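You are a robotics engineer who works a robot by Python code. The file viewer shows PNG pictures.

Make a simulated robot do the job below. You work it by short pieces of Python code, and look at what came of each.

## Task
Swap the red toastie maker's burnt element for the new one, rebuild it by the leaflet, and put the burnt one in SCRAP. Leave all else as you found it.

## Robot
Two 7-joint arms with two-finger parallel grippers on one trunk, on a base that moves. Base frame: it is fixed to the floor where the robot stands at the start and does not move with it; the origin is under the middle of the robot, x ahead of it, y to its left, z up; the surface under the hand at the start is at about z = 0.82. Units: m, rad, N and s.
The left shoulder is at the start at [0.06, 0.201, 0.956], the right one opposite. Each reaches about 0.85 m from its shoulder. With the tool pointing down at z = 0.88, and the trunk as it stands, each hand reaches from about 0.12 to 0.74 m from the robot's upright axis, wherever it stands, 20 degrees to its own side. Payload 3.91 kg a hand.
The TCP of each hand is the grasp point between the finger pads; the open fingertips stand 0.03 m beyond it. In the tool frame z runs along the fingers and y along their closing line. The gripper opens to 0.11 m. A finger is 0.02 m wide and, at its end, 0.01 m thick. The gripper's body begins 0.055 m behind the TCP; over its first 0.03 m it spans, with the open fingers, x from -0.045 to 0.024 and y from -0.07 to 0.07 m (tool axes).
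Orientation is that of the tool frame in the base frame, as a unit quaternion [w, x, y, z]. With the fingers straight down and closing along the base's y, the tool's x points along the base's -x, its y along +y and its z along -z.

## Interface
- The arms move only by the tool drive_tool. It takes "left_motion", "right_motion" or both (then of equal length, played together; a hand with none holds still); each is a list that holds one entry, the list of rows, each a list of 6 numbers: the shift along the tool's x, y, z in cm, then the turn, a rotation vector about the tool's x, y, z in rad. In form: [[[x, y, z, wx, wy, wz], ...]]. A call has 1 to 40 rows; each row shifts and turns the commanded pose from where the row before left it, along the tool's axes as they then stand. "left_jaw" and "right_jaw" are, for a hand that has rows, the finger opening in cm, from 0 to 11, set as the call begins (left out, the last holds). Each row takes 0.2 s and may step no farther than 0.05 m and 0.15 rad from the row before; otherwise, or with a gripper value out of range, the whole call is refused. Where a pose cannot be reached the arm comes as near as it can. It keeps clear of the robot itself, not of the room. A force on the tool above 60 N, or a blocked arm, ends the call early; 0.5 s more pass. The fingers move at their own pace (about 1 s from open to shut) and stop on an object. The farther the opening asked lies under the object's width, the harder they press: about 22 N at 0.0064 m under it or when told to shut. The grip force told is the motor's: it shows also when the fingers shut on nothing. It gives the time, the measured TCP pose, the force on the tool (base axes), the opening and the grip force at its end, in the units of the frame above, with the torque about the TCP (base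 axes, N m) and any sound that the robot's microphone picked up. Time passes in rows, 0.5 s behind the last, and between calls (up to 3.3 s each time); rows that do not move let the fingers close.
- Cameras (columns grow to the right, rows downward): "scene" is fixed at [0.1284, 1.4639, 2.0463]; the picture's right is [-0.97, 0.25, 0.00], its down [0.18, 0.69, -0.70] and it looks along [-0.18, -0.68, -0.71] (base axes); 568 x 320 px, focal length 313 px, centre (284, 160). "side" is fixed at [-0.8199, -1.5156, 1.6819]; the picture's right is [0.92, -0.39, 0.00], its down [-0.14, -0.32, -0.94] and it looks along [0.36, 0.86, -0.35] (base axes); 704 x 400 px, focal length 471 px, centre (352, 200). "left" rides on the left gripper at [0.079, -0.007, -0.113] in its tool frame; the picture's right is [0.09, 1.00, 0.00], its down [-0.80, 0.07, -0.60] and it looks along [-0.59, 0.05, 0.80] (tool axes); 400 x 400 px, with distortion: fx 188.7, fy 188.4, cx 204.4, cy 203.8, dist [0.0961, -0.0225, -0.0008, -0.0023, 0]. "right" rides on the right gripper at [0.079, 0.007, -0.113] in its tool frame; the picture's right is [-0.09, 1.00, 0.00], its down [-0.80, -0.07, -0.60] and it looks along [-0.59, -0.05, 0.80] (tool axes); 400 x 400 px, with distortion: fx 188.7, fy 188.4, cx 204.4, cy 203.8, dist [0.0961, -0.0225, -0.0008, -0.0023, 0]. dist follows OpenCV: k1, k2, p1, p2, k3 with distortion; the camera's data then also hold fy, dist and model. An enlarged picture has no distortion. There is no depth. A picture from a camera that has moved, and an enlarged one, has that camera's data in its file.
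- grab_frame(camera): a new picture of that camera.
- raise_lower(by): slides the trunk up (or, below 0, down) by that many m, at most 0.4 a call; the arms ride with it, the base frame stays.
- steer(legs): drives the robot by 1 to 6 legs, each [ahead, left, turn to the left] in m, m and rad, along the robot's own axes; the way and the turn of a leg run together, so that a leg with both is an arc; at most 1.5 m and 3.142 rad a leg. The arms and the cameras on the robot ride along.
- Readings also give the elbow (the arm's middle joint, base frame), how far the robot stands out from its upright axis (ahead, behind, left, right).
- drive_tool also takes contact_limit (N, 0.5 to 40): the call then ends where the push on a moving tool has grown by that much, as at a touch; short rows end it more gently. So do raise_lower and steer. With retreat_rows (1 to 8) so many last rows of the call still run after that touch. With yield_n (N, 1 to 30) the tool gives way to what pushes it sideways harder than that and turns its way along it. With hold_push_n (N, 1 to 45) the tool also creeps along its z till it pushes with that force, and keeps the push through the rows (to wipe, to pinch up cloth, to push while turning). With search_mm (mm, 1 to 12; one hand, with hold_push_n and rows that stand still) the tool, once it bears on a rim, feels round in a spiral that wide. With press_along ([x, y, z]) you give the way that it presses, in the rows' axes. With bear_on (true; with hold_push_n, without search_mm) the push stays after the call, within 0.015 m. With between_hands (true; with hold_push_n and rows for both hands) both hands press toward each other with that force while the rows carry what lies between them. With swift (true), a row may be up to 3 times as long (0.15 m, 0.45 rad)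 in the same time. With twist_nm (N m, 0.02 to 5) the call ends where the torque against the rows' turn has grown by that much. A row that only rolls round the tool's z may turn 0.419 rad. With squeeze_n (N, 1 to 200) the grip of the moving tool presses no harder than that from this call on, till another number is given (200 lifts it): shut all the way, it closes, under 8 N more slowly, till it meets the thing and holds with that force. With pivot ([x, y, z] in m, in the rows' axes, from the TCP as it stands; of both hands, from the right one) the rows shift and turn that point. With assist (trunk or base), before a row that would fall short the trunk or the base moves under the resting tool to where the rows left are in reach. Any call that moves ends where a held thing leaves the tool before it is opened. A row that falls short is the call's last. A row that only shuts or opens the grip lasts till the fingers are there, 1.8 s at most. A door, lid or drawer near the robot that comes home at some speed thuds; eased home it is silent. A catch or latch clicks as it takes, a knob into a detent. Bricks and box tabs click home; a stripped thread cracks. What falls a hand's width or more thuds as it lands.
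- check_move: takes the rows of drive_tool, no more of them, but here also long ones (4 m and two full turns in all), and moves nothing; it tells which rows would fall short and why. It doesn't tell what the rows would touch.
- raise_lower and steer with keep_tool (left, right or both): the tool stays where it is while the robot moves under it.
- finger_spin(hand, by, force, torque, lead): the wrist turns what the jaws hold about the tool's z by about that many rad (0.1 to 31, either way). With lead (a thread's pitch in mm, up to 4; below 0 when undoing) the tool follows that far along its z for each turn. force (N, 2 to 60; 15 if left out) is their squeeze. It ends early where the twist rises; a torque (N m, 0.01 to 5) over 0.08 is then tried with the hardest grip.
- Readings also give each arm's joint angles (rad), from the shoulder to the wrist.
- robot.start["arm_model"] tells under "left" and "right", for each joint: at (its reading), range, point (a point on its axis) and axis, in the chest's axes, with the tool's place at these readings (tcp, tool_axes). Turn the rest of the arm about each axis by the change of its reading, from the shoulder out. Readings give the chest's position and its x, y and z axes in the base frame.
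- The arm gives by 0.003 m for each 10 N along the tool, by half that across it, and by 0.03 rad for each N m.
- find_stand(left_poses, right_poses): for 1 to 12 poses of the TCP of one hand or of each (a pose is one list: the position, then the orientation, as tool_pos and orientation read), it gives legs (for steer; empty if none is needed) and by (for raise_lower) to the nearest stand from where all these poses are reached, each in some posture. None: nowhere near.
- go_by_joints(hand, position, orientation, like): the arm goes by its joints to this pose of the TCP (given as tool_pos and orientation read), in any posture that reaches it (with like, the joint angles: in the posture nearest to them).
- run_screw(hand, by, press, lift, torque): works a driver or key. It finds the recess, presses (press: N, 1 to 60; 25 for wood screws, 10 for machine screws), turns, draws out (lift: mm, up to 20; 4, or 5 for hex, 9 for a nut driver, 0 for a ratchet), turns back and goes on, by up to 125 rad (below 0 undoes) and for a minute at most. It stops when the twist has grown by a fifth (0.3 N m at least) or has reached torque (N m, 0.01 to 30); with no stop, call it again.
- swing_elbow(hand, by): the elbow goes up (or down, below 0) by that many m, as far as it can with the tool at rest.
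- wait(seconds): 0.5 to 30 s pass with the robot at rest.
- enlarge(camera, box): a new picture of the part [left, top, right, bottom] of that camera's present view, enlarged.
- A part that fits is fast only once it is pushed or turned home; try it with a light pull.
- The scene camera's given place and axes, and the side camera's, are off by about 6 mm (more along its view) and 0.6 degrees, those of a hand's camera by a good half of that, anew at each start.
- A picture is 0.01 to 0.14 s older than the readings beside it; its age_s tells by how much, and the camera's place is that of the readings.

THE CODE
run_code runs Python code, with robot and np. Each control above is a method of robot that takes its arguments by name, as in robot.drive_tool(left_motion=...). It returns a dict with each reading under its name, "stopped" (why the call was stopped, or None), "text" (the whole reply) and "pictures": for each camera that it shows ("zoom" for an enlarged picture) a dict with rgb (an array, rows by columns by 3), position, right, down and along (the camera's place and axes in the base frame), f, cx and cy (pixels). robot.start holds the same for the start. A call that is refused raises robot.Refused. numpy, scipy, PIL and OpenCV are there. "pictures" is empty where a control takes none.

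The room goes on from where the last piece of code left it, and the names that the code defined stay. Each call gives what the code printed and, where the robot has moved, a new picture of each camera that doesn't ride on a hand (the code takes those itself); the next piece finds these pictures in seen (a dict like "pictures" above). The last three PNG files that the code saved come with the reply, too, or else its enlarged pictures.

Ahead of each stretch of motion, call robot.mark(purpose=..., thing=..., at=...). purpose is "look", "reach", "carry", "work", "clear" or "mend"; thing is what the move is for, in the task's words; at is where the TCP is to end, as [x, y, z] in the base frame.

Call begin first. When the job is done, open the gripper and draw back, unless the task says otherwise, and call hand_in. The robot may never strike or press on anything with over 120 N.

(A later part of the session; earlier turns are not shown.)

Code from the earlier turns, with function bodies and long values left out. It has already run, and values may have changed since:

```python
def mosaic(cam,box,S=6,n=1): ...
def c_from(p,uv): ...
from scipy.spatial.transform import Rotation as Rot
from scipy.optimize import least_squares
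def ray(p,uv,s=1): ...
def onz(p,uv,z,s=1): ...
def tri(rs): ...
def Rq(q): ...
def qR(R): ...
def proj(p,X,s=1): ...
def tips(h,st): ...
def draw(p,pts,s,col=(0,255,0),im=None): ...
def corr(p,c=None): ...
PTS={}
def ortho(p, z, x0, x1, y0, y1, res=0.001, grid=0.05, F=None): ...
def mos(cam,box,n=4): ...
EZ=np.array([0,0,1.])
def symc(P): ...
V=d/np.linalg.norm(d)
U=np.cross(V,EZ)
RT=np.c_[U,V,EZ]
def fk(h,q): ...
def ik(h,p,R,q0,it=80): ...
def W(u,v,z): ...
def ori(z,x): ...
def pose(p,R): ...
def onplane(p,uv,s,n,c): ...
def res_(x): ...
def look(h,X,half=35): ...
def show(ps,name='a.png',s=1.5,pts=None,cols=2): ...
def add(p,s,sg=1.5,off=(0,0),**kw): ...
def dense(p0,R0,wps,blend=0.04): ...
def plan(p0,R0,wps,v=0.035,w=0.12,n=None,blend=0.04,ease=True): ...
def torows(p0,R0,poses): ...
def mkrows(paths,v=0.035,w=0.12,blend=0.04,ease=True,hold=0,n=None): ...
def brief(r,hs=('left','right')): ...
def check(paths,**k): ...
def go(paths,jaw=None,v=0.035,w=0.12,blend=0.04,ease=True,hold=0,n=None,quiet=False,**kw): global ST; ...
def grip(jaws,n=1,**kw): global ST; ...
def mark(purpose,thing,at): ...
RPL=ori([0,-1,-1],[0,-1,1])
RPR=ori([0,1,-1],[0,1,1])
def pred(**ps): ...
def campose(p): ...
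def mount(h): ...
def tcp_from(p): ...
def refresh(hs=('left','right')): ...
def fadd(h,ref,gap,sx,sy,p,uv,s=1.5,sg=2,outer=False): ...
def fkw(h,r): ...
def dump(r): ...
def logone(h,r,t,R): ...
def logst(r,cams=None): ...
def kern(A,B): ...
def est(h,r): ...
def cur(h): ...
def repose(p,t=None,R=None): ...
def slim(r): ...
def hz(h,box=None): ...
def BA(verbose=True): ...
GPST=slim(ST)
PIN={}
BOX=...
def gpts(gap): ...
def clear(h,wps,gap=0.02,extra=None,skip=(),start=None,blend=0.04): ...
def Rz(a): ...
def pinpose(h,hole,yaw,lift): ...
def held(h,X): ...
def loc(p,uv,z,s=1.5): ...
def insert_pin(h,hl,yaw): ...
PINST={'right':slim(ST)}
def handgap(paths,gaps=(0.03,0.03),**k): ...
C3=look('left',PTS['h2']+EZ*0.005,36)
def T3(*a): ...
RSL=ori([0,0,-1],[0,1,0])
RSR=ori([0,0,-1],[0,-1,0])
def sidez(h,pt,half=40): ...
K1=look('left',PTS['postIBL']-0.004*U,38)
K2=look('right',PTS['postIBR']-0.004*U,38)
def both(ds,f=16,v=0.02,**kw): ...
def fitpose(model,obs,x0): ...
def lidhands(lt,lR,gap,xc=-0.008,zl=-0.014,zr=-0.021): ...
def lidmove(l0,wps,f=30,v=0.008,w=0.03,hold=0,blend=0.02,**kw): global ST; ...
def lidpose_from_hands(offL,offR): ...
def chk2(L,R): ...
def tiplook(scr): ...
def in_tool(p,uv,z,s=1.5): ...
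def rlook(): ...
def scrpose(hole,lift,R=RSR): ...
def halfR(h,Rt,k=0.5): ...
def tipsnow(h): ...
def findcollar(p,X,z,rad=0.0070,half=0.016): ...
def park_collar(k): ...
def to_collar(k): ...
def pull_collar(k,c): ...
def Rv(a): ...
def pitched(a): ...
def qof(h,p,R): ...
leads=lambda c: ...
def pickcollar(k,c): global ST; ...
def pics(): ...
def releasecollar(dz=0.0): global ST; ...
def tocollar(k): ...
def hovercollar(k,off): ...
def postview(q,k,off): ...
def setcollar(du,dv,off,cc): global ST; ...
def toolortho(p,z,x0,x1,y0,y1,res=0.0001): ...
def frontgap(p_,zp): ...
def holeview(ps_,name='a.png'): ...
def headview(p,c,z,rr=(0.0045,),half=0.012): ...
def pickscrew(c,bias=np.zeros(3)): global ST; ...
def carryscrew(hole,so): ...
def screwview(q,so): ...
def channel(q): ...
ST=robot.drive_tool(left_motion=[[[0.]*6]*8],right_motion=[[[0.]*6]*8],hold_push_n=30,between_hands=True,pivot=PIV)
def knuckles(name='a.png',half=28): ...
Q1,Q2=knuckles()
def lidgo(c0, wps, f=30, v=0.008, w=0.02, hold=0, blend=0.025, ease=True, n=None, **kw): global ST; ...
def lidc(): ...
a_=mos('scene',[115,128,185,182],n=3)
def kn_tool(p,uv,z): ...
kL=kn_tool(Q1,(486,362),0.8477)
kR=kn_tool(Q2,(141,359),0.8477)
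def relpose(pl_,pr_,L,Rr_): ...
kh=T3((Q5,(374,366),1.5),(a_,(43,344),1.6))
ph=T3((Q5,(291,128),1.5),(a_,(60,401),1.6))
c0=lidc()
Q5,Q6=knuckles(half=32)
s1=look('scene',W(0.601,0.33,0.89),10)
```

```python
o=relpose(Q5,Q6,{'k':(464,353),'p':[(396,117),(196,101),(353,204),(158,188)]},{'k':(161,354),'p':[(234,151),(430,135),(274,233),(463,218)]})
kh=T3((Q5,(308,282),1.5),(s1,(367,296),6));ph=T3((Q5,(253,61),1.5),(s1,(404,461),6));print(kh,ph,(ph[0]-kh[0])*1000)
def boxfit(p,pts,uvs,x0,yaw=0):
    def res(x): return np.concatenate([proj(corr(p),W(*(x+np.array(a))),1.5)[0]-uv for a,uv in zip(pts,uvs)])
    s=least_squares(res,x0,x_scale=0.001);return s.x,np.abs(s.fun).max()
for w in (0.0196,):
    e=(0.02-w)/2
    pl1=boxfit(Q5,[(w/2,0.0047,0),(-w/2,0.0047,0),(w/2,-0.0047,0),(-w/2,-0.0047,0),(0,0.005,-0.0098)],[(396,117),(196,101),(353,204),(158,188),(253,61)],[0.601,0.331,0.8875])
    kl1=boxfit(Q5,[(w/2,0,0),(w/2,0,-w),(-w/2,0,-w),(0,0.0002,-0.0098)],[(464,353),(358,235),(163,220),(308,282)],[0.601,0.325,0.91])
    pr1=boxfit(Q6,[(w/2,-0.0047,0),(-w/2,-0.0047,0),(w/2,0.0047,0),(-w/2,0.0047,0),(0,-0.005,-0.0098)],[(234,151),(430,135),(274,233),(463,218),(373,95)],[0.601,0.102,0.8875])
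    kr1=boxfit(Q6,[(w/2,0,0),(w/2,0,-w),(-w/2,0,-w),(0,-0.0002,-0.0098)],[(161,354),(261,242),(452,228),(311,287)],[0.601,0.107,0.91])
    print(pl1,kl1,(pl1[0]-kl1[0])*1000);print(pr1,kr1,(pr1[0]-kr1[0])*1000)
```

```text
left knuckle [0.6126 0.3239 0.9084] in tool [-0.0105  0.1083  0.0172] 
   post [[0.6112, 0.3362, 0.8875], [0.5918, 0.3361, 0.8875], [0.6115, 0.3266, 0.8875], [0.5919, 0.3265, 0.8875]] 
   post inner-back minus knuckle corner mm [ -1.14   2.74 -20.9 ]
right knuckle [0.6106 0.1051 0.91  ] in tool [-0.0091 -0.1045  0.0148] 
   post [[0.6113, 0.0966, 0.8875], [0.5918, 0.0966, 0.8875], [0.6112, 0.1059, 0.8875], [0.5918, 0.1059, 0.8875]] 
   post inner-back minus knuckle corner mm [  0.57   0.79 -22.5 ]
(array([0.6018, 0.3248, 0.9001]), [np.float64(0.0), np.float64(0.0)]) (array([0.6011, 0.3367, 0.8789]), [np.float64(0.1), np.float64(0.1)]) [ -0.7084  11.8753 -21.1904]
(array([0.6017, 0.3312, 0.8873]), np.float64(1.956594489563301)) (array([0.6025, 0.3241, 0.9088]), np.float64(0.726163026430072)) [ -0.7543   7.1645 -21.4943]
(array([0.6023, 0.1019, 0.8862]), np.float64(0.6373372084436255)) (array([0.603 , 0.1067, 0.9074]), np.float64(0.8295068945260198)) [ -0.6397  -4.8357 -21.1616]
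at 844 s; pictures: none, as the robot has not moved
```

```python
c0=lidc();I3=np.eye(3)
d=U*-0.0004+V*0.0016
try:
    lidgo(c0,[(c0+d,I3,0.0002),(c0+d-EZ*0.0125,I3)],v=0.0016,ease=False,contact_limit=6)
except robot.Refused as e: print('refused',e)
Q5,Q6=knuckles(half=32)
s1=look('scene',W(0.601,0.33,0.89),10);show([s1],'b.png',s=6,pts=False)
```

```text
9 rows
STOPPED: stopped in row 6 (left hand): the force on the tool changed by as much as was asked; the commanded pose now lies on the row's line, as far along as the tool got
  > left joints allow a turn about the tool's z of: [1.92, -5.585]
  > right joints allow a turn about the tool's z of: [4.712, -2.967]
  > stopped in row 6 (left hand): the force on the tool changed by as much as was asked; the commanded pose now lies on the row's line, as far along as the tool got
left t 845.2 uvz [0.5027 0.3353 0.9242] F [-0.1  1.   0.1] M [ 0.02  0.   -0.04] gap 0.0904 0.2 q [ 0.11  0.35 -0.06  2.1  -0.55  0.7  -1.31]
right t 845.2 uvz [0.5052 0.0986 0.9214] F [-0.2  0.3  0.1] M [-0.    0.01  0.03] gap 0.0897 0.1 q [-0.62  0.82  0.09  1.79 -0.5   0.85 -0.5 ]
at 845 s; pictures: scene, side, a.png, b.png
```

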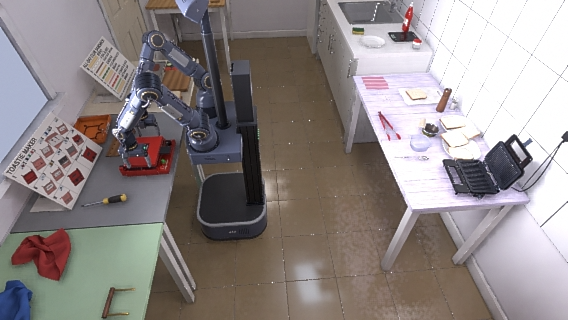

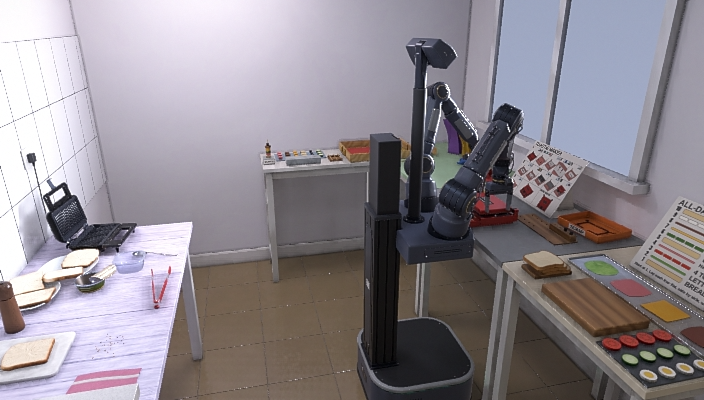

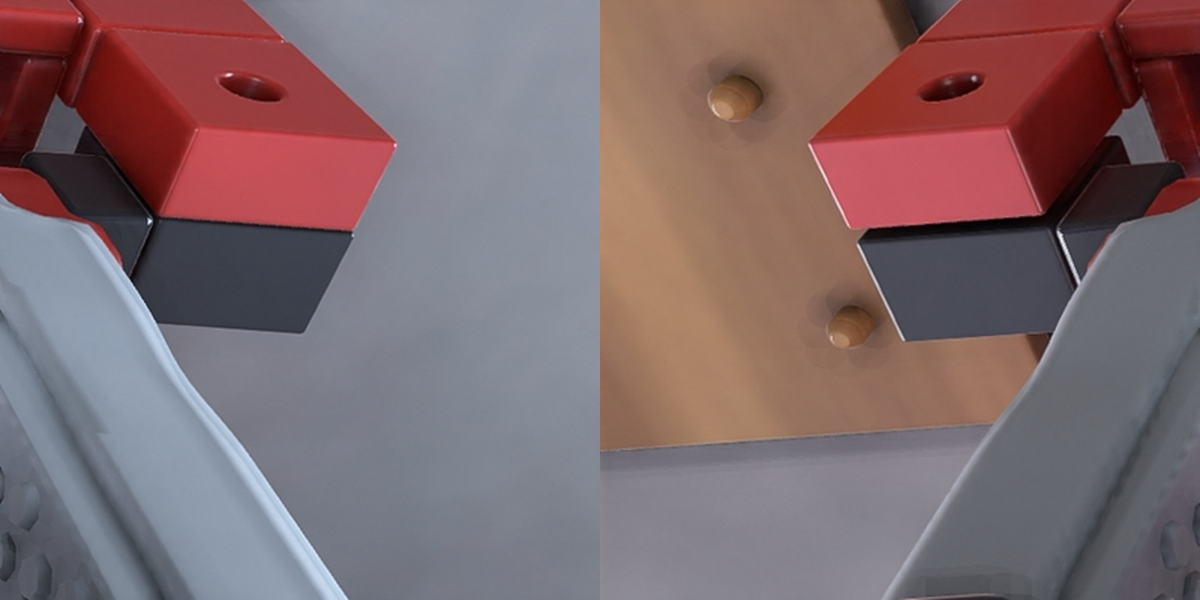

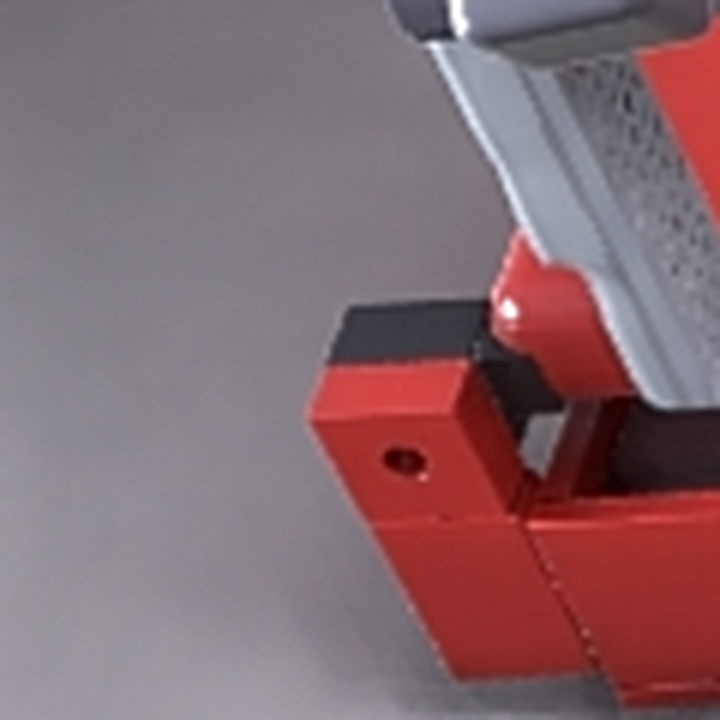

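```python
print(ST['text'][-400:])
o=relpose(Q5,Q6,{'k':(353,236),'p':[(396,143),(196,128),(355,230),(158,216)]},{'k':(257,244),'p':[(209,143),(407,128),(250,229),(441,214)]})
print(loc(Q5,(353,236),0.8875)@RT,loc(Q5,(303,333),0.8875)@RT,loc(Q6,(257,244),0.8875)@RT,loc(Q6,(304,341),0.8875)@RT)
print('found',loc(K1,(299,320),0.8875)@RT,loc(K1,(248,406),0.8875)@RT,loc(K2,(303,305),0.8875)@RT,loc(K2,(353,391),0.8875)@RT)
A1=hz('left',[60,20,340,300]);A2=hz('right',[60,20,340,300]);show([A1,A2],'a.png',pts=False)
a_=mos('scene',[115,128,185,182],n=3);show([a_],'c.png',s=1.6,pts=False)
b_=mos('side',[462,192,520,228],n=3);show([b_],'b.png',s=2.4,pts=False)
```

```text
up): [-0.519, 0.071]
robot x, y, heading: [0.1389, 0.0306, -0.177]
stands out: [0.436, 0.287, 0.389, 0.297]
chest position: [0.1401, 0.0311, 1.0743]
chest axes: [[0.9843, -0.1762, -0.0017], [0.1762, 0.9843, -0.001], [0.0019, 0.0006, 1.0]]
stopped in row 6 (left hand): the force on the tool changed by as much as was asked; the commanded pose now lies on the row's line, as far along as the tool got
left knuckle [0.5966 0.3364 0.9069] in tool [0.0006 0.0929 0.0172] 
   post [[0.6109, 0.336, 0.8875], [0.5914, 0.3359, 0.8875], [0.6113, 0.3264, 0.8875], [0.5915, 0.3262, 0.8875]] 
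   post inner-back minus knuckle corner mm [ 14.71 -10.09 -19.37]
right knuckle [0.5964 0.0974 0.9076] in tool [ 0.0014 -0.0909  0.0148] 
   post [[0.611, 0.0971, 0.8875], [0.5916, 0.0971, 0.8875], [0.611, 0.1066, 0.8875], [0.5917, 0.1065, 0.8875]] 
   post inner-back minus knuckle corner mm [ 14.55   9.24 -20.05]
[0.6114 0.3257 0.8875] [0.6114 0.314  0.8875] [0.611  0.1084 0.8875] [0.6109 0.12   0.8875]
found [0.6112 0.3244 0.8875] [0.6112 0.3127 0.8875] [0.6105 0.1075 0.8875] [0.6103 0.1194 0.8875]
at 845 s; pictures: a.png, c.png, b.png
```

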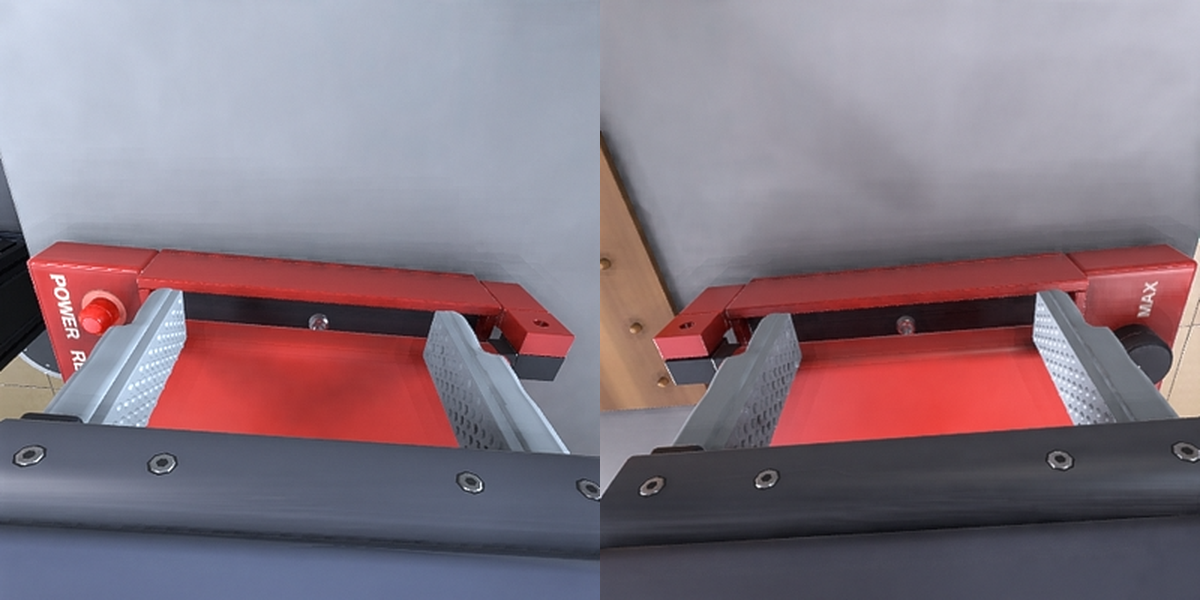

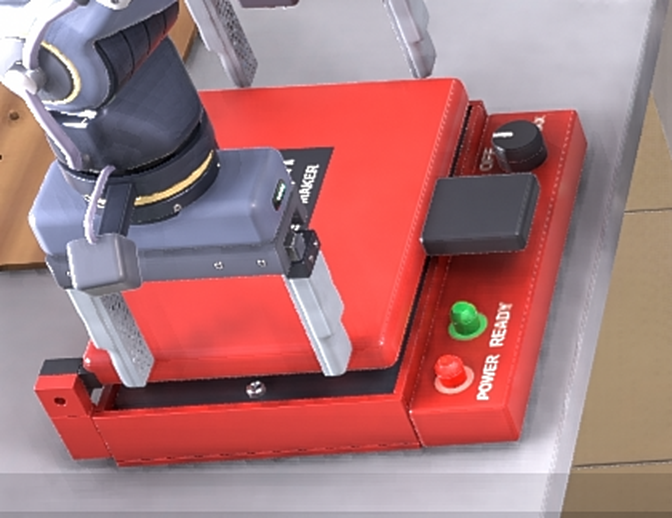

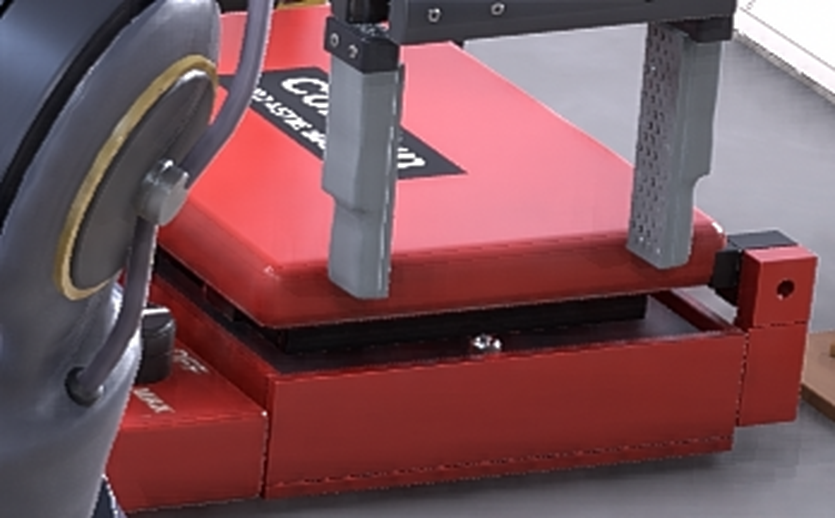

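```python
print(PIN)
for h in('left','right'):
    a_,b_=est(h,PINST[h]);print(h,'PINST',a_@RT,(RT.T@b_).round(3),PINST[h][h+'_joint angles'],PINST[h][h+'_finger_gap'],PINST[h]['t'])
    o_='right' if h=='left' else 'left'
    print('   other',est(o_,PINST[h])[0]@RT,(RT.T@est(o_,PINST[h])[1]).round(2))
    a_,b_=est(h,GPST);print(h,'GPST',a_@RT,(RT.T@b_).round(3),GPST[h+'_joint angles'])
pl_=pinpose('left',PTS['h2'],-5,0);pr_=pinpose('right',PTS['h1'],0,0)
print(pl_[0]@RT,(RT.T@pl_[1]).round(3));print(pr_[0]@RT,(RT.T@pr_[1]).round(3))
s1=look('scene',PTS['h2'],12);s2=look('side',PTS['h2'],14)
show([C3],'a.png',pts=False);show([s2],'b.png',s=4,pts=False)
```

```text
{'left': (array([ 0.0114, -0.0002,  0.0317]), array([0.7051, 0.0038, 0.7091]), np.float64(0.023739830842547237)), 'right': (array([0.0119, 0.0004, 0.0322]), array([ 0.7078, -0.0002,  0.7064]), np.float64(0.024310062491606405))}
left PINST [ 0.712  -0.077   0.8819] [[-0.706  0.084  0.703]
 [ 0.058  0.996 -0.061]
 [-0.706 -0.002 -0.708]] [-0.89, 1.011, -0.295, 1.398, -1.012, 0.52, 1.405] 0.0124 26.4
   other [ 0.4597 -0.2524  1.0399] [[-1. -0. -0.]
 [-0.  1.  0.]
 [ 0.  0. -1.]]
left GPST [0.605  0.3669 0.8907] [[-0.002 -1.     0.008]
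 [-0.705 -0.004 -0.709]
 [ 0.709 -0.007 -0.705]] [0.332, 0.555, -0.222, 1.435, 0.501, 1.415, 0.895]
right PINST [ 0.7125 -0.1158  0.8822] [[-0.705 -0.001  0.71 ]
 [-0.002  1.     0.   ]
 [-0.71  -0.001 -0.705]] [-0.717, 0.677, -0.77, 1.88, -0.855, -0.04, 0.969] 0.0126 18.1
   other [0.6043 0.4019 0.8925] [[-0.   -1.    0.01]
 [-0.71 -0.01 -0.71]
 [ 0.71 -0.01 -0.71]]
right GPST [0.6048 0.0663 0.8912] [[ 0.     1.     0.   ]
 [ 0.708 -0.     0.706]
 [ 0.706 -0.    -0.708]] [-0.26, 0.637, -0.054, 1.712, 0.654, 0.808, 1.321]
[ 0.7116 -0.0771  0.882 ] [[-0.707  0.087  0.702]
 [ 0.059  0.996 -0.064]
 [-0.705 -0.004 -0.709]]
[ 0.7112 -0.1152  0.8826] [[-0.706 -0.     0.708]
 [ 0.     1.     0.   ]
 [-0.708  0.    -0.706]]
at 845 s; pictures: a.png, b.png
```

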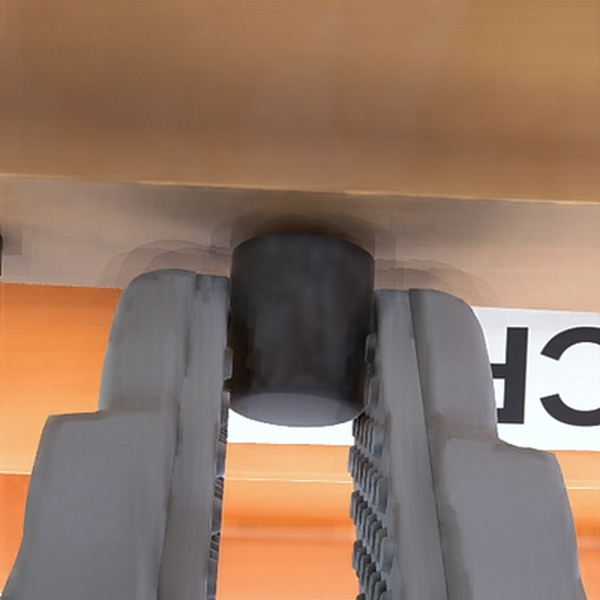

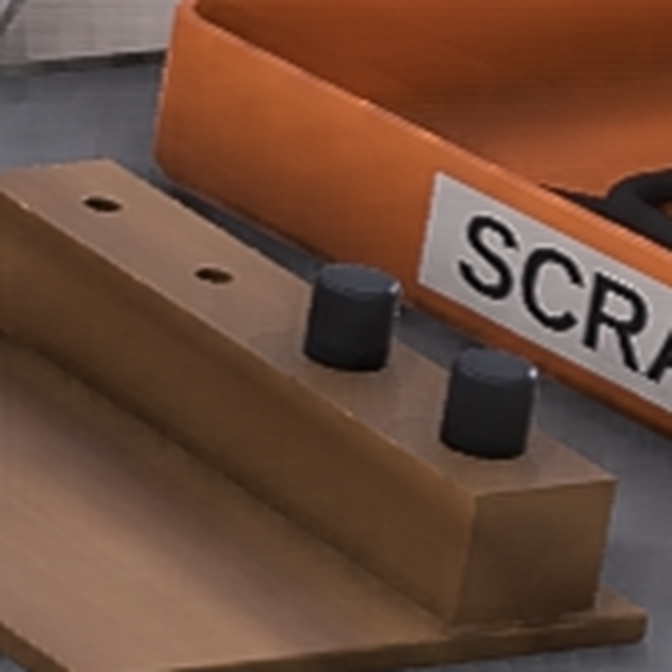

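```python
BOX['lid']=([0.43,0.107,0.86],[0.592,0.326,0.897]);BOX['handle']=([0.375,0.19,0.86],[0.432,0.243,0.893])
BOX['postL']=([0.59,0.313,0.82],[0.612,0.337,0.888]);BOX['postR']=([0.59,0.096,0.82],[0.612,0.121,0.888])
BOX['board']=([0.64,-0.145,0.82],[0.75,0.175,0.83]);BOX['tray']=([0.78,-0.17,0.82],[1.0,0.09,0.857])
gl,Rgl=pinpose('left',PTS['h2'],-5,0.0005);gr,Rgr=pinpose('right',PTS['h1'],0,0.0005)
tl,Rl_=cur('left');tr,Rr0=cur('right')
paths={'left':[(tl+V*0.008+EZ*0.04,RSL,0.02),(W(0.58,0.22,1.0),halfR('left',Rgl,0.55)),(W(0.67,0.05,0.99),halfR('left',Rgl,0.9)),(gl+EZ*0.07,Rgl,0.035),(gl,Rgl)],
       'right':[(tr-V*0.008+EZ*0.04,RSR,0.02),(W(0.51,-0.13,1.02),halfR('right',Rgr,0.5)),(W(0.56,-0.29,1.0),Rgr)]}
clear('left',paths['left'],0.024);clear('right',paths['right'],0.024);handgap(paths,gaps=(0.03,0.03));check(paths,v=0.03)
```

```text
left clear mm {('fing', 'tub'): 27, ('fing', 'block'): 3, ('fing', 'lid'): 0, ('fing', 'pins'): -6, ('fing', 'board'): 24}
right clear mm {('fing', 'tub'): 24, ('fing', 'lid'): 0}
hand gap mm [104, 113, 115, 118, 122, 127, 136, 150, 164, 175, 179, 178, 175, 169, 159, 151, 135, 114, 92, 88, 96, 100]
{'left': 24, 'right': 24}
every row is in reach
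at 845 s; pictures: scene, side
```

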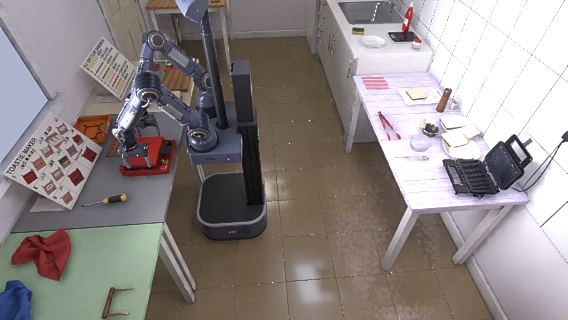

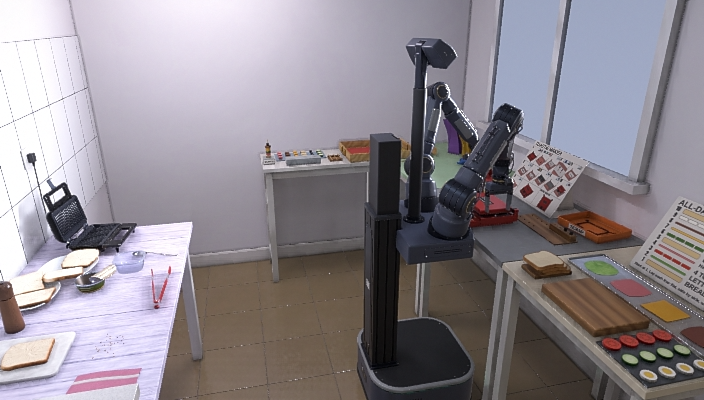

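```python
paths['left'][-1]=(gl+EZ*0.02,Rgl)
mark('reach','hinge pin',gl)
go(paths,jaw=2.4,v=0.03,w=0.12,hold=1)
p=look('left',PTS['h2']+EZ*0.01,40)
pts=np.array([PTS['h2'],PTS['h2']+EZ*0.015,PTS['h1'],PTS['h1']+EZ*0.015])
show([p],'a.png',pts=pts);print(proj(corr(p),pts,1.5).round())
a_=mos('scene',[115,128,185,182],n=3);show([a_],'c.png',s=1.6,pts=False)
b_=mos('side',[462,192,520,228],n=3);show([b_],'b.png',s=2.4,pts=False)
```

```text
> left joints allow a turn about the tool's z of: [4.712, -3.142]
  > right joints allow a turn about the tool's z of: [5.236, -3.491]
left t 852.0 uvz [ 0.7137 -0.0757  0.9042] F [-0.3 -0.2 -0.2] M [ 0.01 -0.04 -0.01] gap 0.0242 0.0 q [-1.12  1.35 -0.76  1.42 -0.2   0.17  0.99]
right t 852.0 uvz [ 0.5608 -0.2908  0.9992] F [ 0.2 -0.7  1.2] M [-0.02  0.04 -0.01] gap 0.0241 0.1 q [ 1.27  0.14  0.87  2.27  0.24 -0.07 -0.85]
   err mm [2.6 1.6 1.5] mrad [-1.9 -1.6  4.3]
   err mm [ 0.3 -0.4 -0.8] mrad [ 0.9  1.4 -4.3]
[[306. 208.]
 [297. 339.]
 [-23. 190.]
 [-37. 320.]]
at 852 s; pictures: scene, side, a.png, c.png, b.png
```

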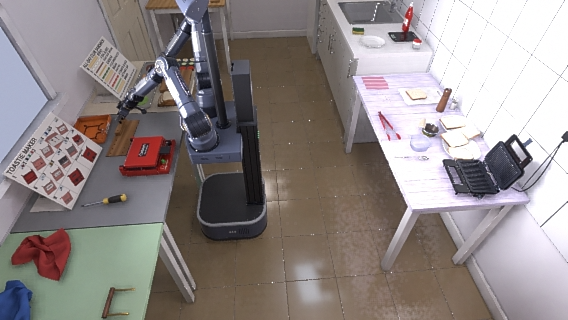

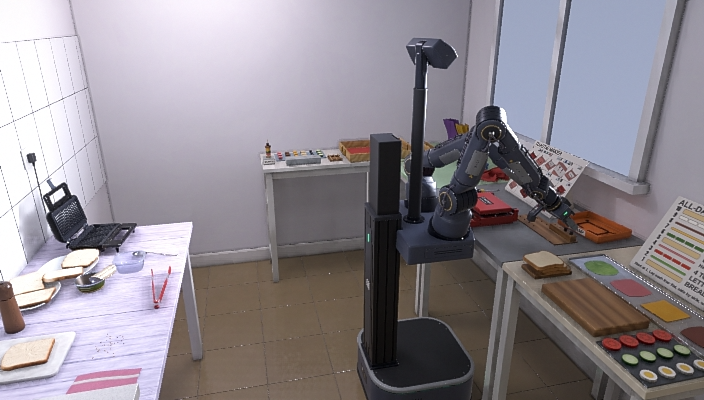

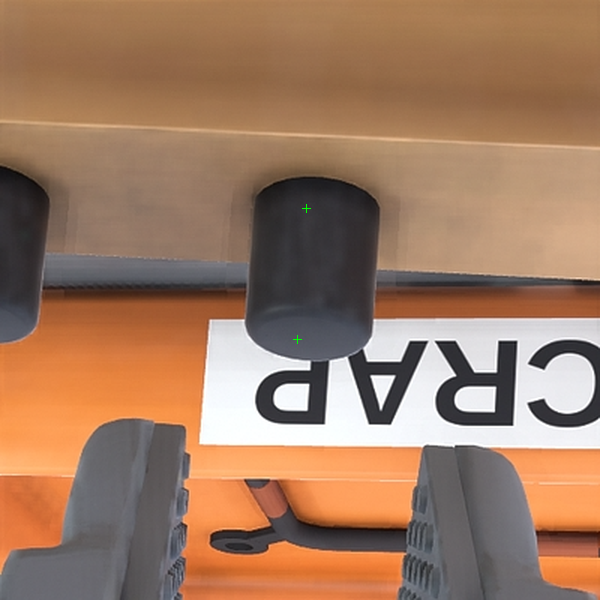

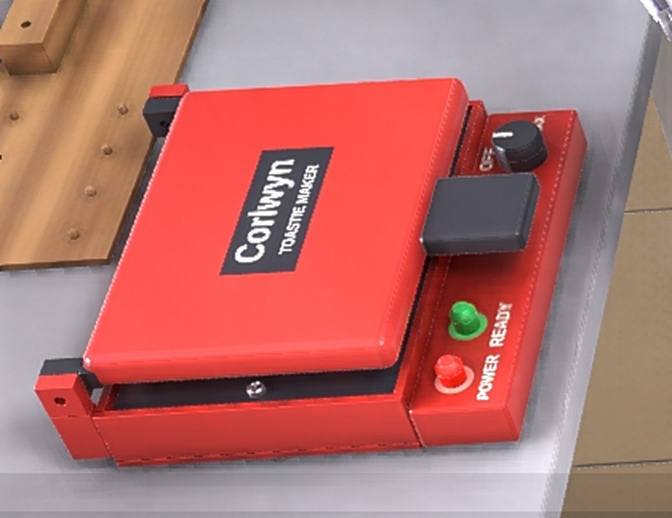

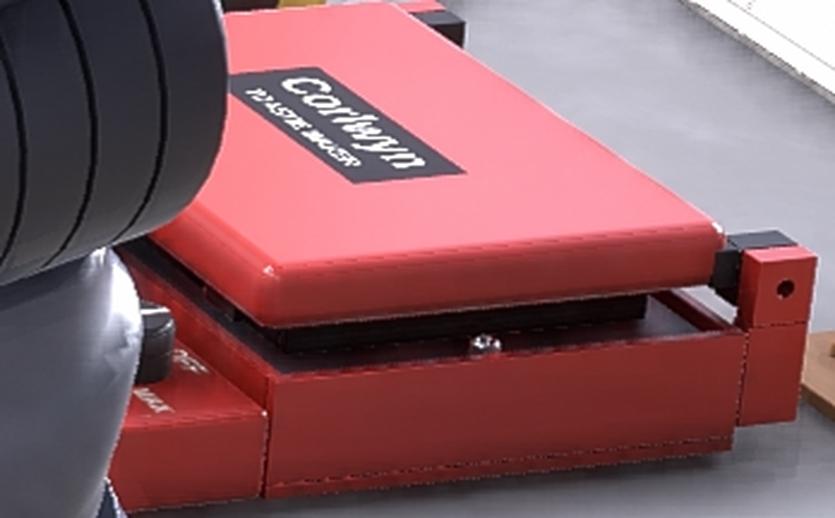

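```python
for n_,u1,u2 in(('labBR',(262,150),(467,173)),('labFR',(334,147),(353,184)),('labBL',(219,275),(319,67))):
    print(n_,T3((a_,u1,1.6),(b_,u2,2.4)),PTS[n_]@RT)
pt=loc(p,(309,335),0.8665);print(pt@RT)
g=gl+V*0.0012+U*0.0005
go({'left':[(g,Rgl)]},v=0.008)
grip({'left':0.0},squeeze_n=200,n=2)
p=look('left',held('left',PIN['left'][0]-PIN['left'][1]*0.007)[0],35);show([p,C3],'a.png',pts=False)
```

```text
labBR (array([0.5302, 0.1671, 0.8965]), [np.float64(0.3), np.float64(0.3)]) [0.534  0.1667 0.8966]
labFR (array([0.4908, 0.1673, 0.8962]), [np.float64(0.1), np.float64(0.1)]) [0.4942 0.1665 0.8965]
labBL (array([0.5306, 0.2658, 0.8961]), [np.float64(0.0), np.float64(0.0)]) [0.5338 0.2665 0.8966]
[ 0.7246 -0.0773  0.8665]
  > left joints allow a turn about the tool's z of: [4.887, -3.142]
left t 853.2 uvz [ 0.709  -0.0783  0.8832] F [-0.9  1.1 -0.7] M [0.01 0.   0.01] gap 0.0242 0.0 q [-1.12  1.4  -0.77  1.42 -0.19  0.13  1.01]
   err mm [-1.3 -1.5  1.3] mrad [-1.1 -2.9 -4.9]
  > left_mean force: [-0.04, 0.1, 0.26]
  > right_mean force: [-0.21, 0.1, 0.06]
  > left joints allow a turn about the tool's z of: [4.887, -3.142]
left t 854.1 uvz [ 0.7091 -0.0782  0.8833] F [-0.1  0.6  0.7] M [0.   0.03 0.01] gap 0.0126 22.6 q [-1.12  1.4  -0.77  1.42 -0.19  0.13  1.01]
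at 854 s; pictures: scene, side, a.png
```

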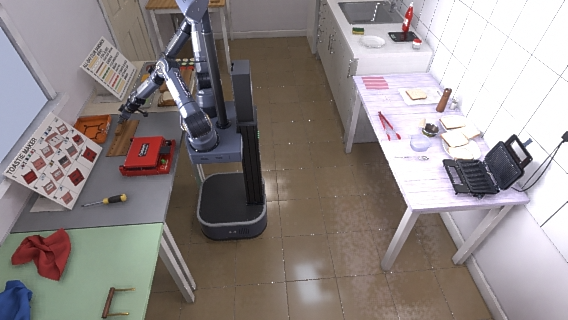

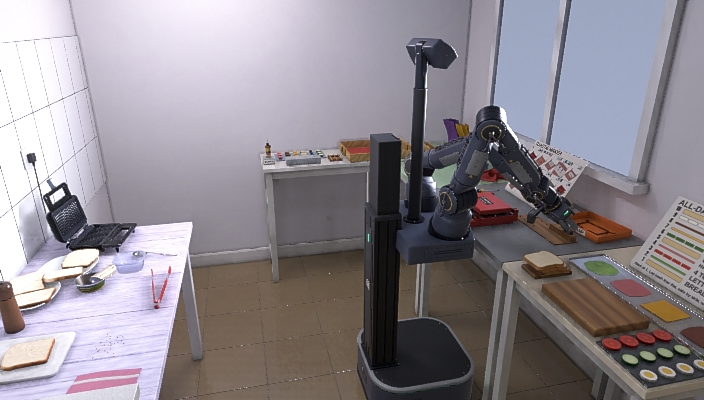

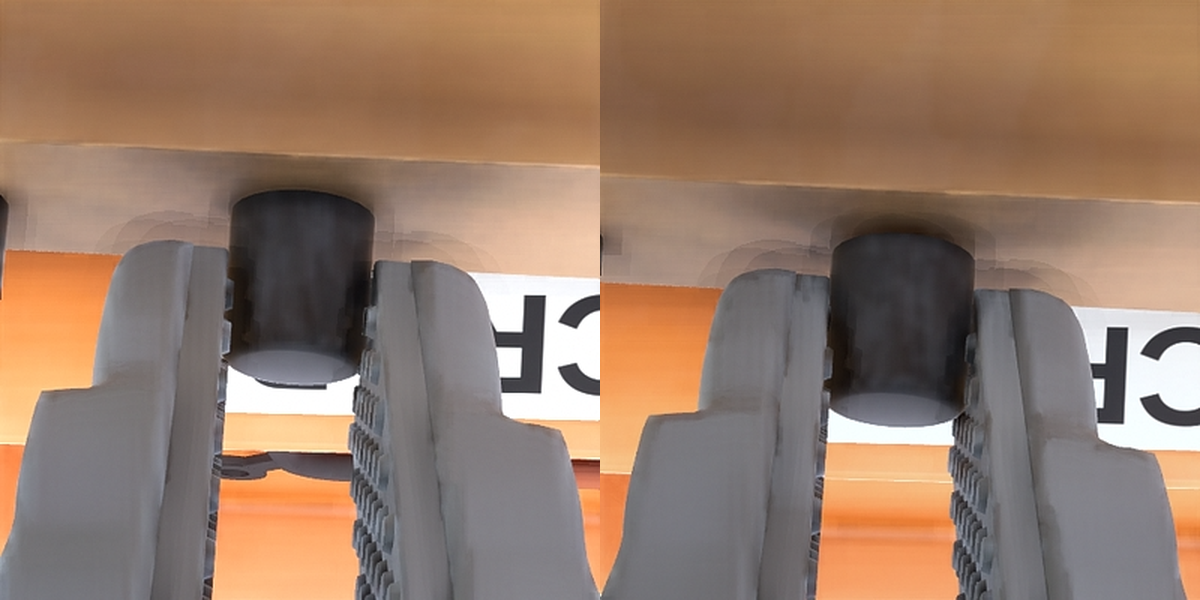

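```python
tl,Rl_=cur('left');tr,Rr0=cur('right')
PIN0={h:PIN[h] for h in PIN}
PIN['left']=((W(0.7252,-0.0778,0.8512)-tl)@Rl_,(-EZ)@Rl_,0.024);print(PIN['left'])
HOLE={'left':W(0.6013,0.3360,0.8777),'right':W(0.6013,0.0970,0.8777)};DIRN={'left':-V,'right':V}
def inspose(h,out):
    R={'left':RPL,'right':RPR}[h];hb,ax,L=PIN[h]
    a=R@ax;R=Rot.from_rotvec(np.cross(a,DIRN[h])).as_matrix()@R
    return HOLE[h]-DIRN[h]*out-R@hb,R
il,Ril=inspose('left',0.031);print(il@RT)
paths={'left':[(tl+EZ*0.06,Rl_,0.025),(W(0.67,0.08,1.0),halfR('left',Ril,0.25)),(W(0.62,0.38,0.99),halfR('left',Ril,0.92)),(il+EZ*0.04+V*0.005,Ril,0.03),(il,Ril)],
       'right':[(W(0.60,-0.25,1.0),Rgr),(gr+EZ*0.08-V*0.02,Rgr),(gr+EZ*0.02,Rgr)]}
pin=np.array([PIN['left'][0]+PIN['left'][1]*k for k in(0,0.012,0.024)])
clear('left',paths['left'],0.013,extra=pin);clear('right',paths['right'],0.024);handgap(paths,gaps=(0.03,0.03));check(paths,v=0.03)
```

```text
(array([0.0119, 0.0016, 0.0333]), array([0.7058, 0.0037, 0.7084]), 0.024)
[0.6028 0.399  0.8928]
left clear mm {('held', 'table'): 9, ('held', 'tub'): 14, ('held', 'postL'): 5, ('fing', 'block'): 6, ('held', 'block'): -13, ('held', 'lid'): 19, ('fing', 'pins'): -5, ('held', 'pins'): -6, ('fing', 'board'): 27, ('held', 'board'): 0}
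right clear mm {('fing', 'block'): 23, ('fing', 'pins'): 7}
hand gap mm [98, 92, 102, 128, 147, 162, 180, 198, 210, 224, 240, 257, 276, 293, 308, 325, 340, 358, 378, 394, 412, 421, 420, 419]
{'left': 25, 'right': 25}
every row is in reach
at 854 s; pictures: scene, side
```

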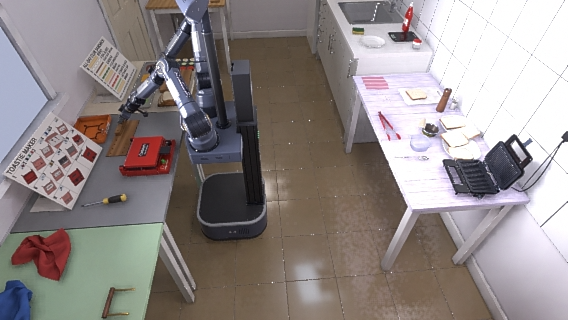

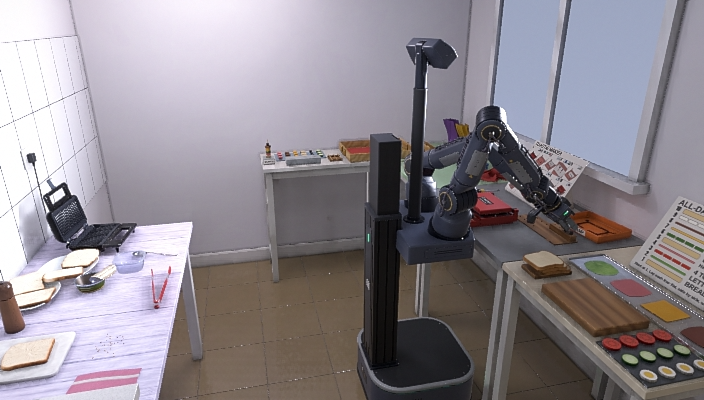

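```python
PIN['left']=(np.array([0.0122,-0.0002,0.0328]),np.array([0.7058,0.002,0.7084]),0.024)
il,Ril=inspose('left',0.033)
mark('carry','hinge pin',il)
go({'left':[(tl+EZ*0.03,None)]},v=0.012,ease=False,quiet=True)
pL=look('left',held('left',PIN['left'][0]+PIN['left'][1]*0.005)[0],40)
paths['left']=[(tl+EZ*0.06,Rl_,0.025),(W(0.67,0.08,1.0),halfR('left',Ril,0.25)),(W(0.62,0.385,0.99),halfR('left',Ril,0.92)),(il+EZ*0.04+V*0.005,Ril,0.03),(il,Ril)]
go(paths,v=0.03,w=0.12,hold=1)
p=look('right',PTS['h1']+EZ*0.01,40)
pts=np.array([PTS['h1'],PTS['h1']+EZ*0.015])
q=look('left',HOLE['left']+V*0.012,35)
show([p,q,pL],'a.png',pts=False);print(proj(corr(p),pts,1.5).round())
s1=look('scene',HOLE['left']+V*0.015,10);show([s1],'b.png',s=6,pts=False)
```

```text
> left joints allow a turn about the tool's z of: [4.712, -2.618]
  > right joints allow a turn about the tool's z of: [5.411, -5.061]
left t 861.3 uvz [0.5998 0.4013 0.8928] F [ 0.3 -0.   1.3] M [0.01 0.   0.  ] gap 0.0126 22.0 q [ 0.37  0.82 -0.41  1.38  0.64  1.36  0.62]
right t 861.3 uvz [ 0.7109 -0.1145  0.9041] F [ 0.2  0.  -0.1] M [ 0.02 -0.02 -0.02] gap 0.0241 0.1 q [ 0.11  0.78  0.22  1.91  0.81 -0.53 -1.08]
   err mm [ 0.   1.9 -0.4] mrad [-1.2  0.6  1.5]
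   err mm [-1.   1.2  0.5] mrad [1.2 2.9 4.7]
[[294. 212.]
 [303. 337.]]
at 861 s; pictures: scene, side, a.png, b.png
```

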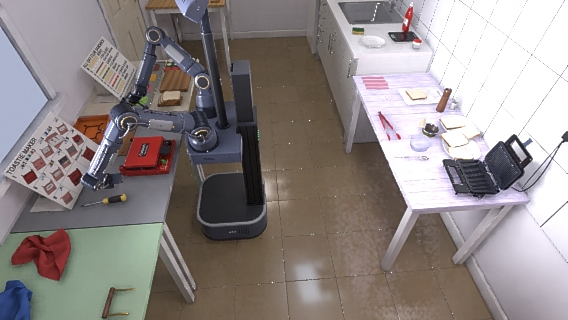

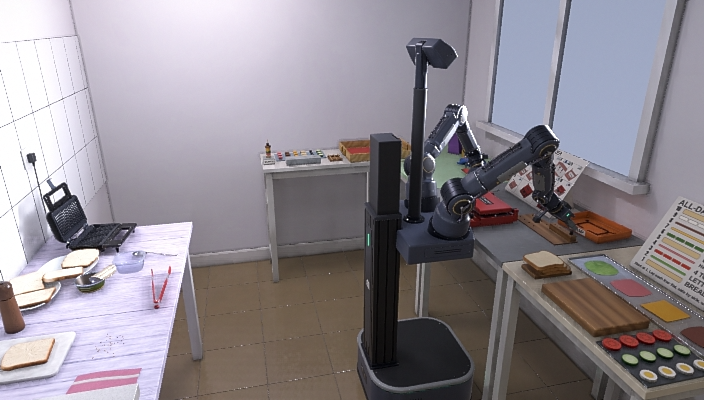

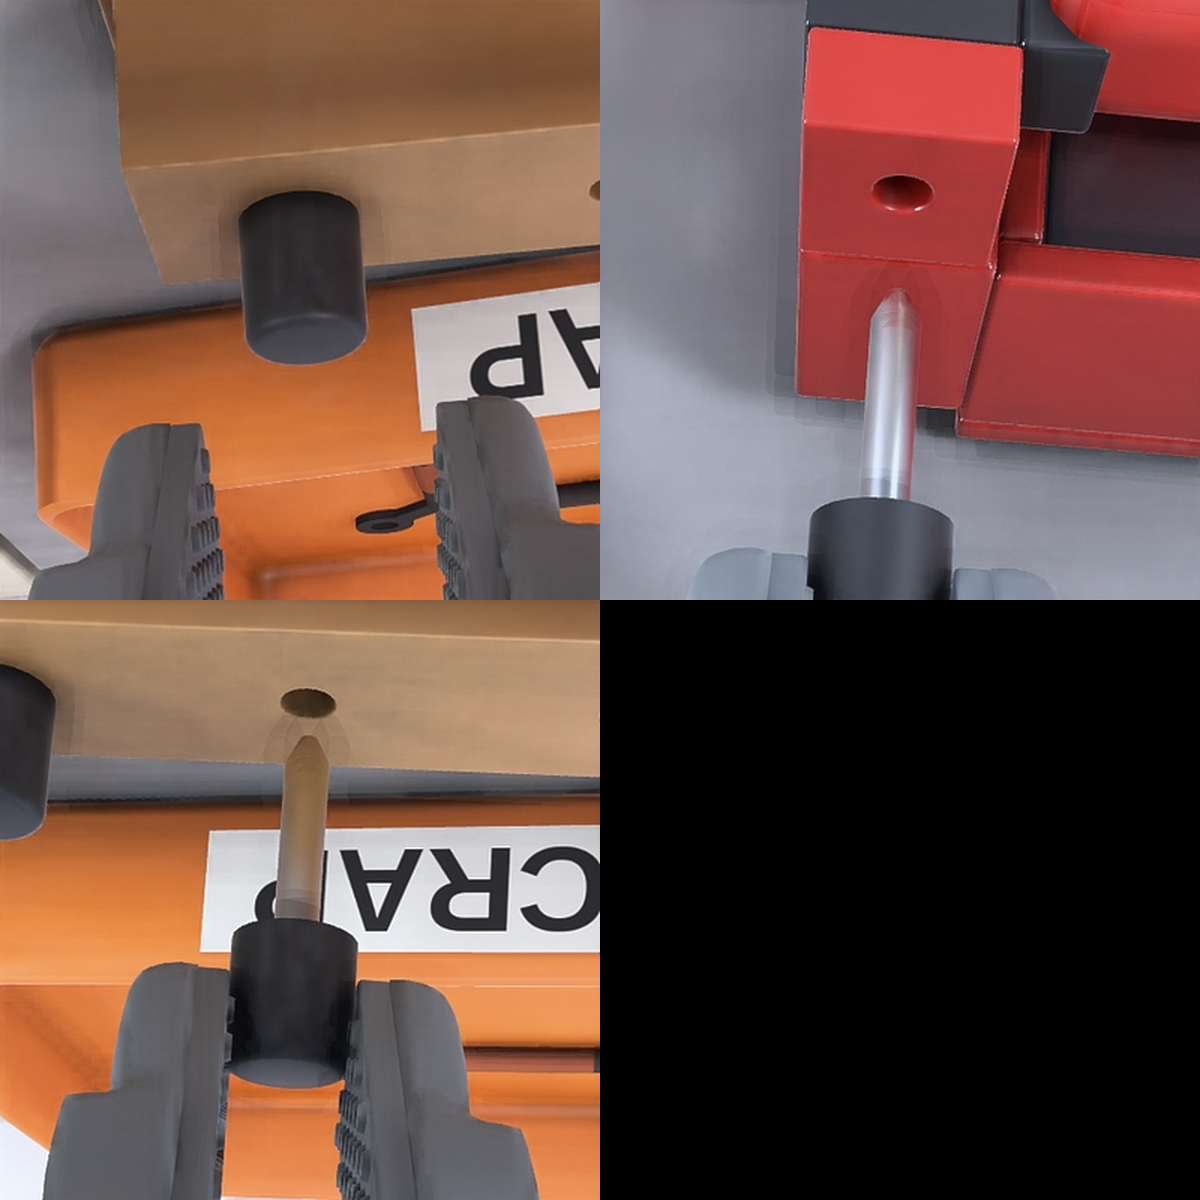

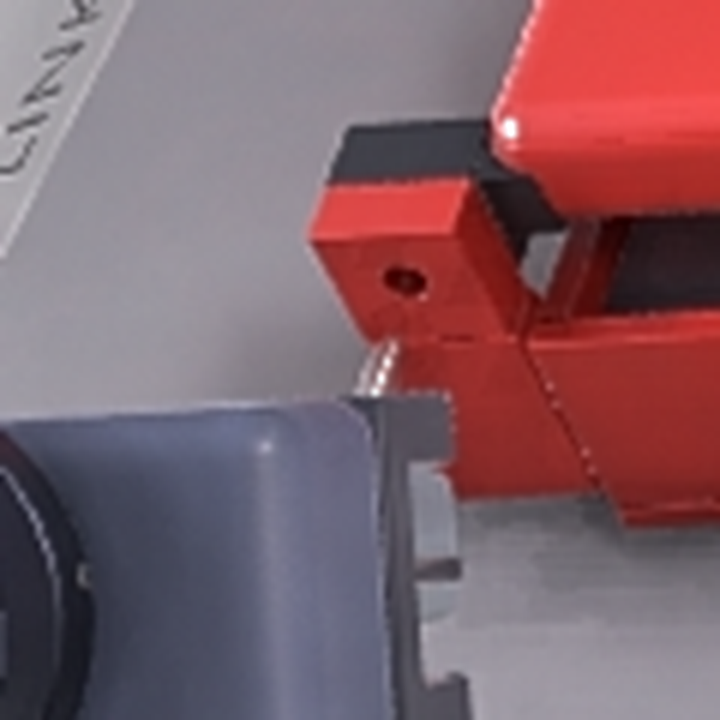

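```python
QL=q;SL=s1
mark('reach','hinge pin',gr)
go({'right':[(gr+U*0.0005+V*0.0007-EZ*0.0005,Rgr)]},v=0.008)
grip({'right':0.0},n=2)
tr,Rr0=cur('right')
PIN['right']=((PTS['h1']-tr)@Rr0,(-EZ)@Rr0,0.024);print(PIN['right'],PIN0['right'])
PIN['right'][0][1]=0.0003
assert 0.011<ST['right_finger_gap']<0.014
ir,Rir=inspose('right',0.033);print(ir@RT)
mark('carry','hinge pin',ir)
go({'right':[(tr+EZ*0.03,None)]},v=0.012,ease=False,quiet=True)
pR=look('right',held('right',PIN['right'][0]+PIN['right'][1]*0.005)[0],40);show([pR],'a.png',pts=False)
paths={'right':[(tr+EZ*0.06,Rr0,0.025),(W(0.63,-0.04,0.96),halfR('right',Rir,0.75)),(ir+EZ*0.03-V*0.006,Rir,0.025),(ir,Rir)]}
pin=np.array([PIN['right'][0]+PIN['right'][1]*k for k in(0,0.012,0.024)])
BOX.pop('pins')
clear('right',paths['right'],0.013,extra=pin);handgap(paths,gaps=(0.03,0.03));check(paths,v=0.03)
```

```text
> right joints allow a turn about the tool's z of: [5.411, -5.061]
right t 862.7 uvz [ 0.7128 -0.1139  0.8806] F [-0.8 -0.3 -0.5] M [ 0.01  0.   -0.02] gap 0.0241 0.1 q [ 0.14  0.84  0.23  1.9   0.73 -0.56 -1.03]
   err mm [ 0.6 -0.3 -0.7] mrad [1.  1.6 3.4]
  > left_mean force: [-0.05, 0.12, 0.0]
  > right_mean force: [0.34, -0.29, 0.08]
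  > right joints allow a turn about the tool's z of: [5.411, -5.061]
right t 863.7 uvz [ 0.7125 -0.1137  0.8805] F [-0.4 -0.1  0.7] M [-0.01 -0.01 -0.01] gap 0.0122 21.9 q [ 0.14  0.84  0.23  1.9   0.73 -0.57 -1.02]
(array([ 0.0102, -0.0007,  0.0309]), array([0.707 , 0.001 , 0.7072]), 0.024) (array([0.0119, 0.0004, 0.0322]), array([ 0.7078, -0.0002,  0.7064]), np.float64(0.024310062491606405))
[0.601  0.035  0.8924]
right clear mm {('held', 'tub'): 15, ('held', 'postR'): 7, ('held', 'block'): 10, ('held', 'lid'): 21}
hand gap mm [423, 421, 419, 416, 414, 413, 412, 413, 414, 411, 407, 404, 402, 396, 390, 379, 364, 349, 333, 322, 311, 309]
{'right': 22}
every row is in reach
at 865 s; pictures: scene, side, a.png
```

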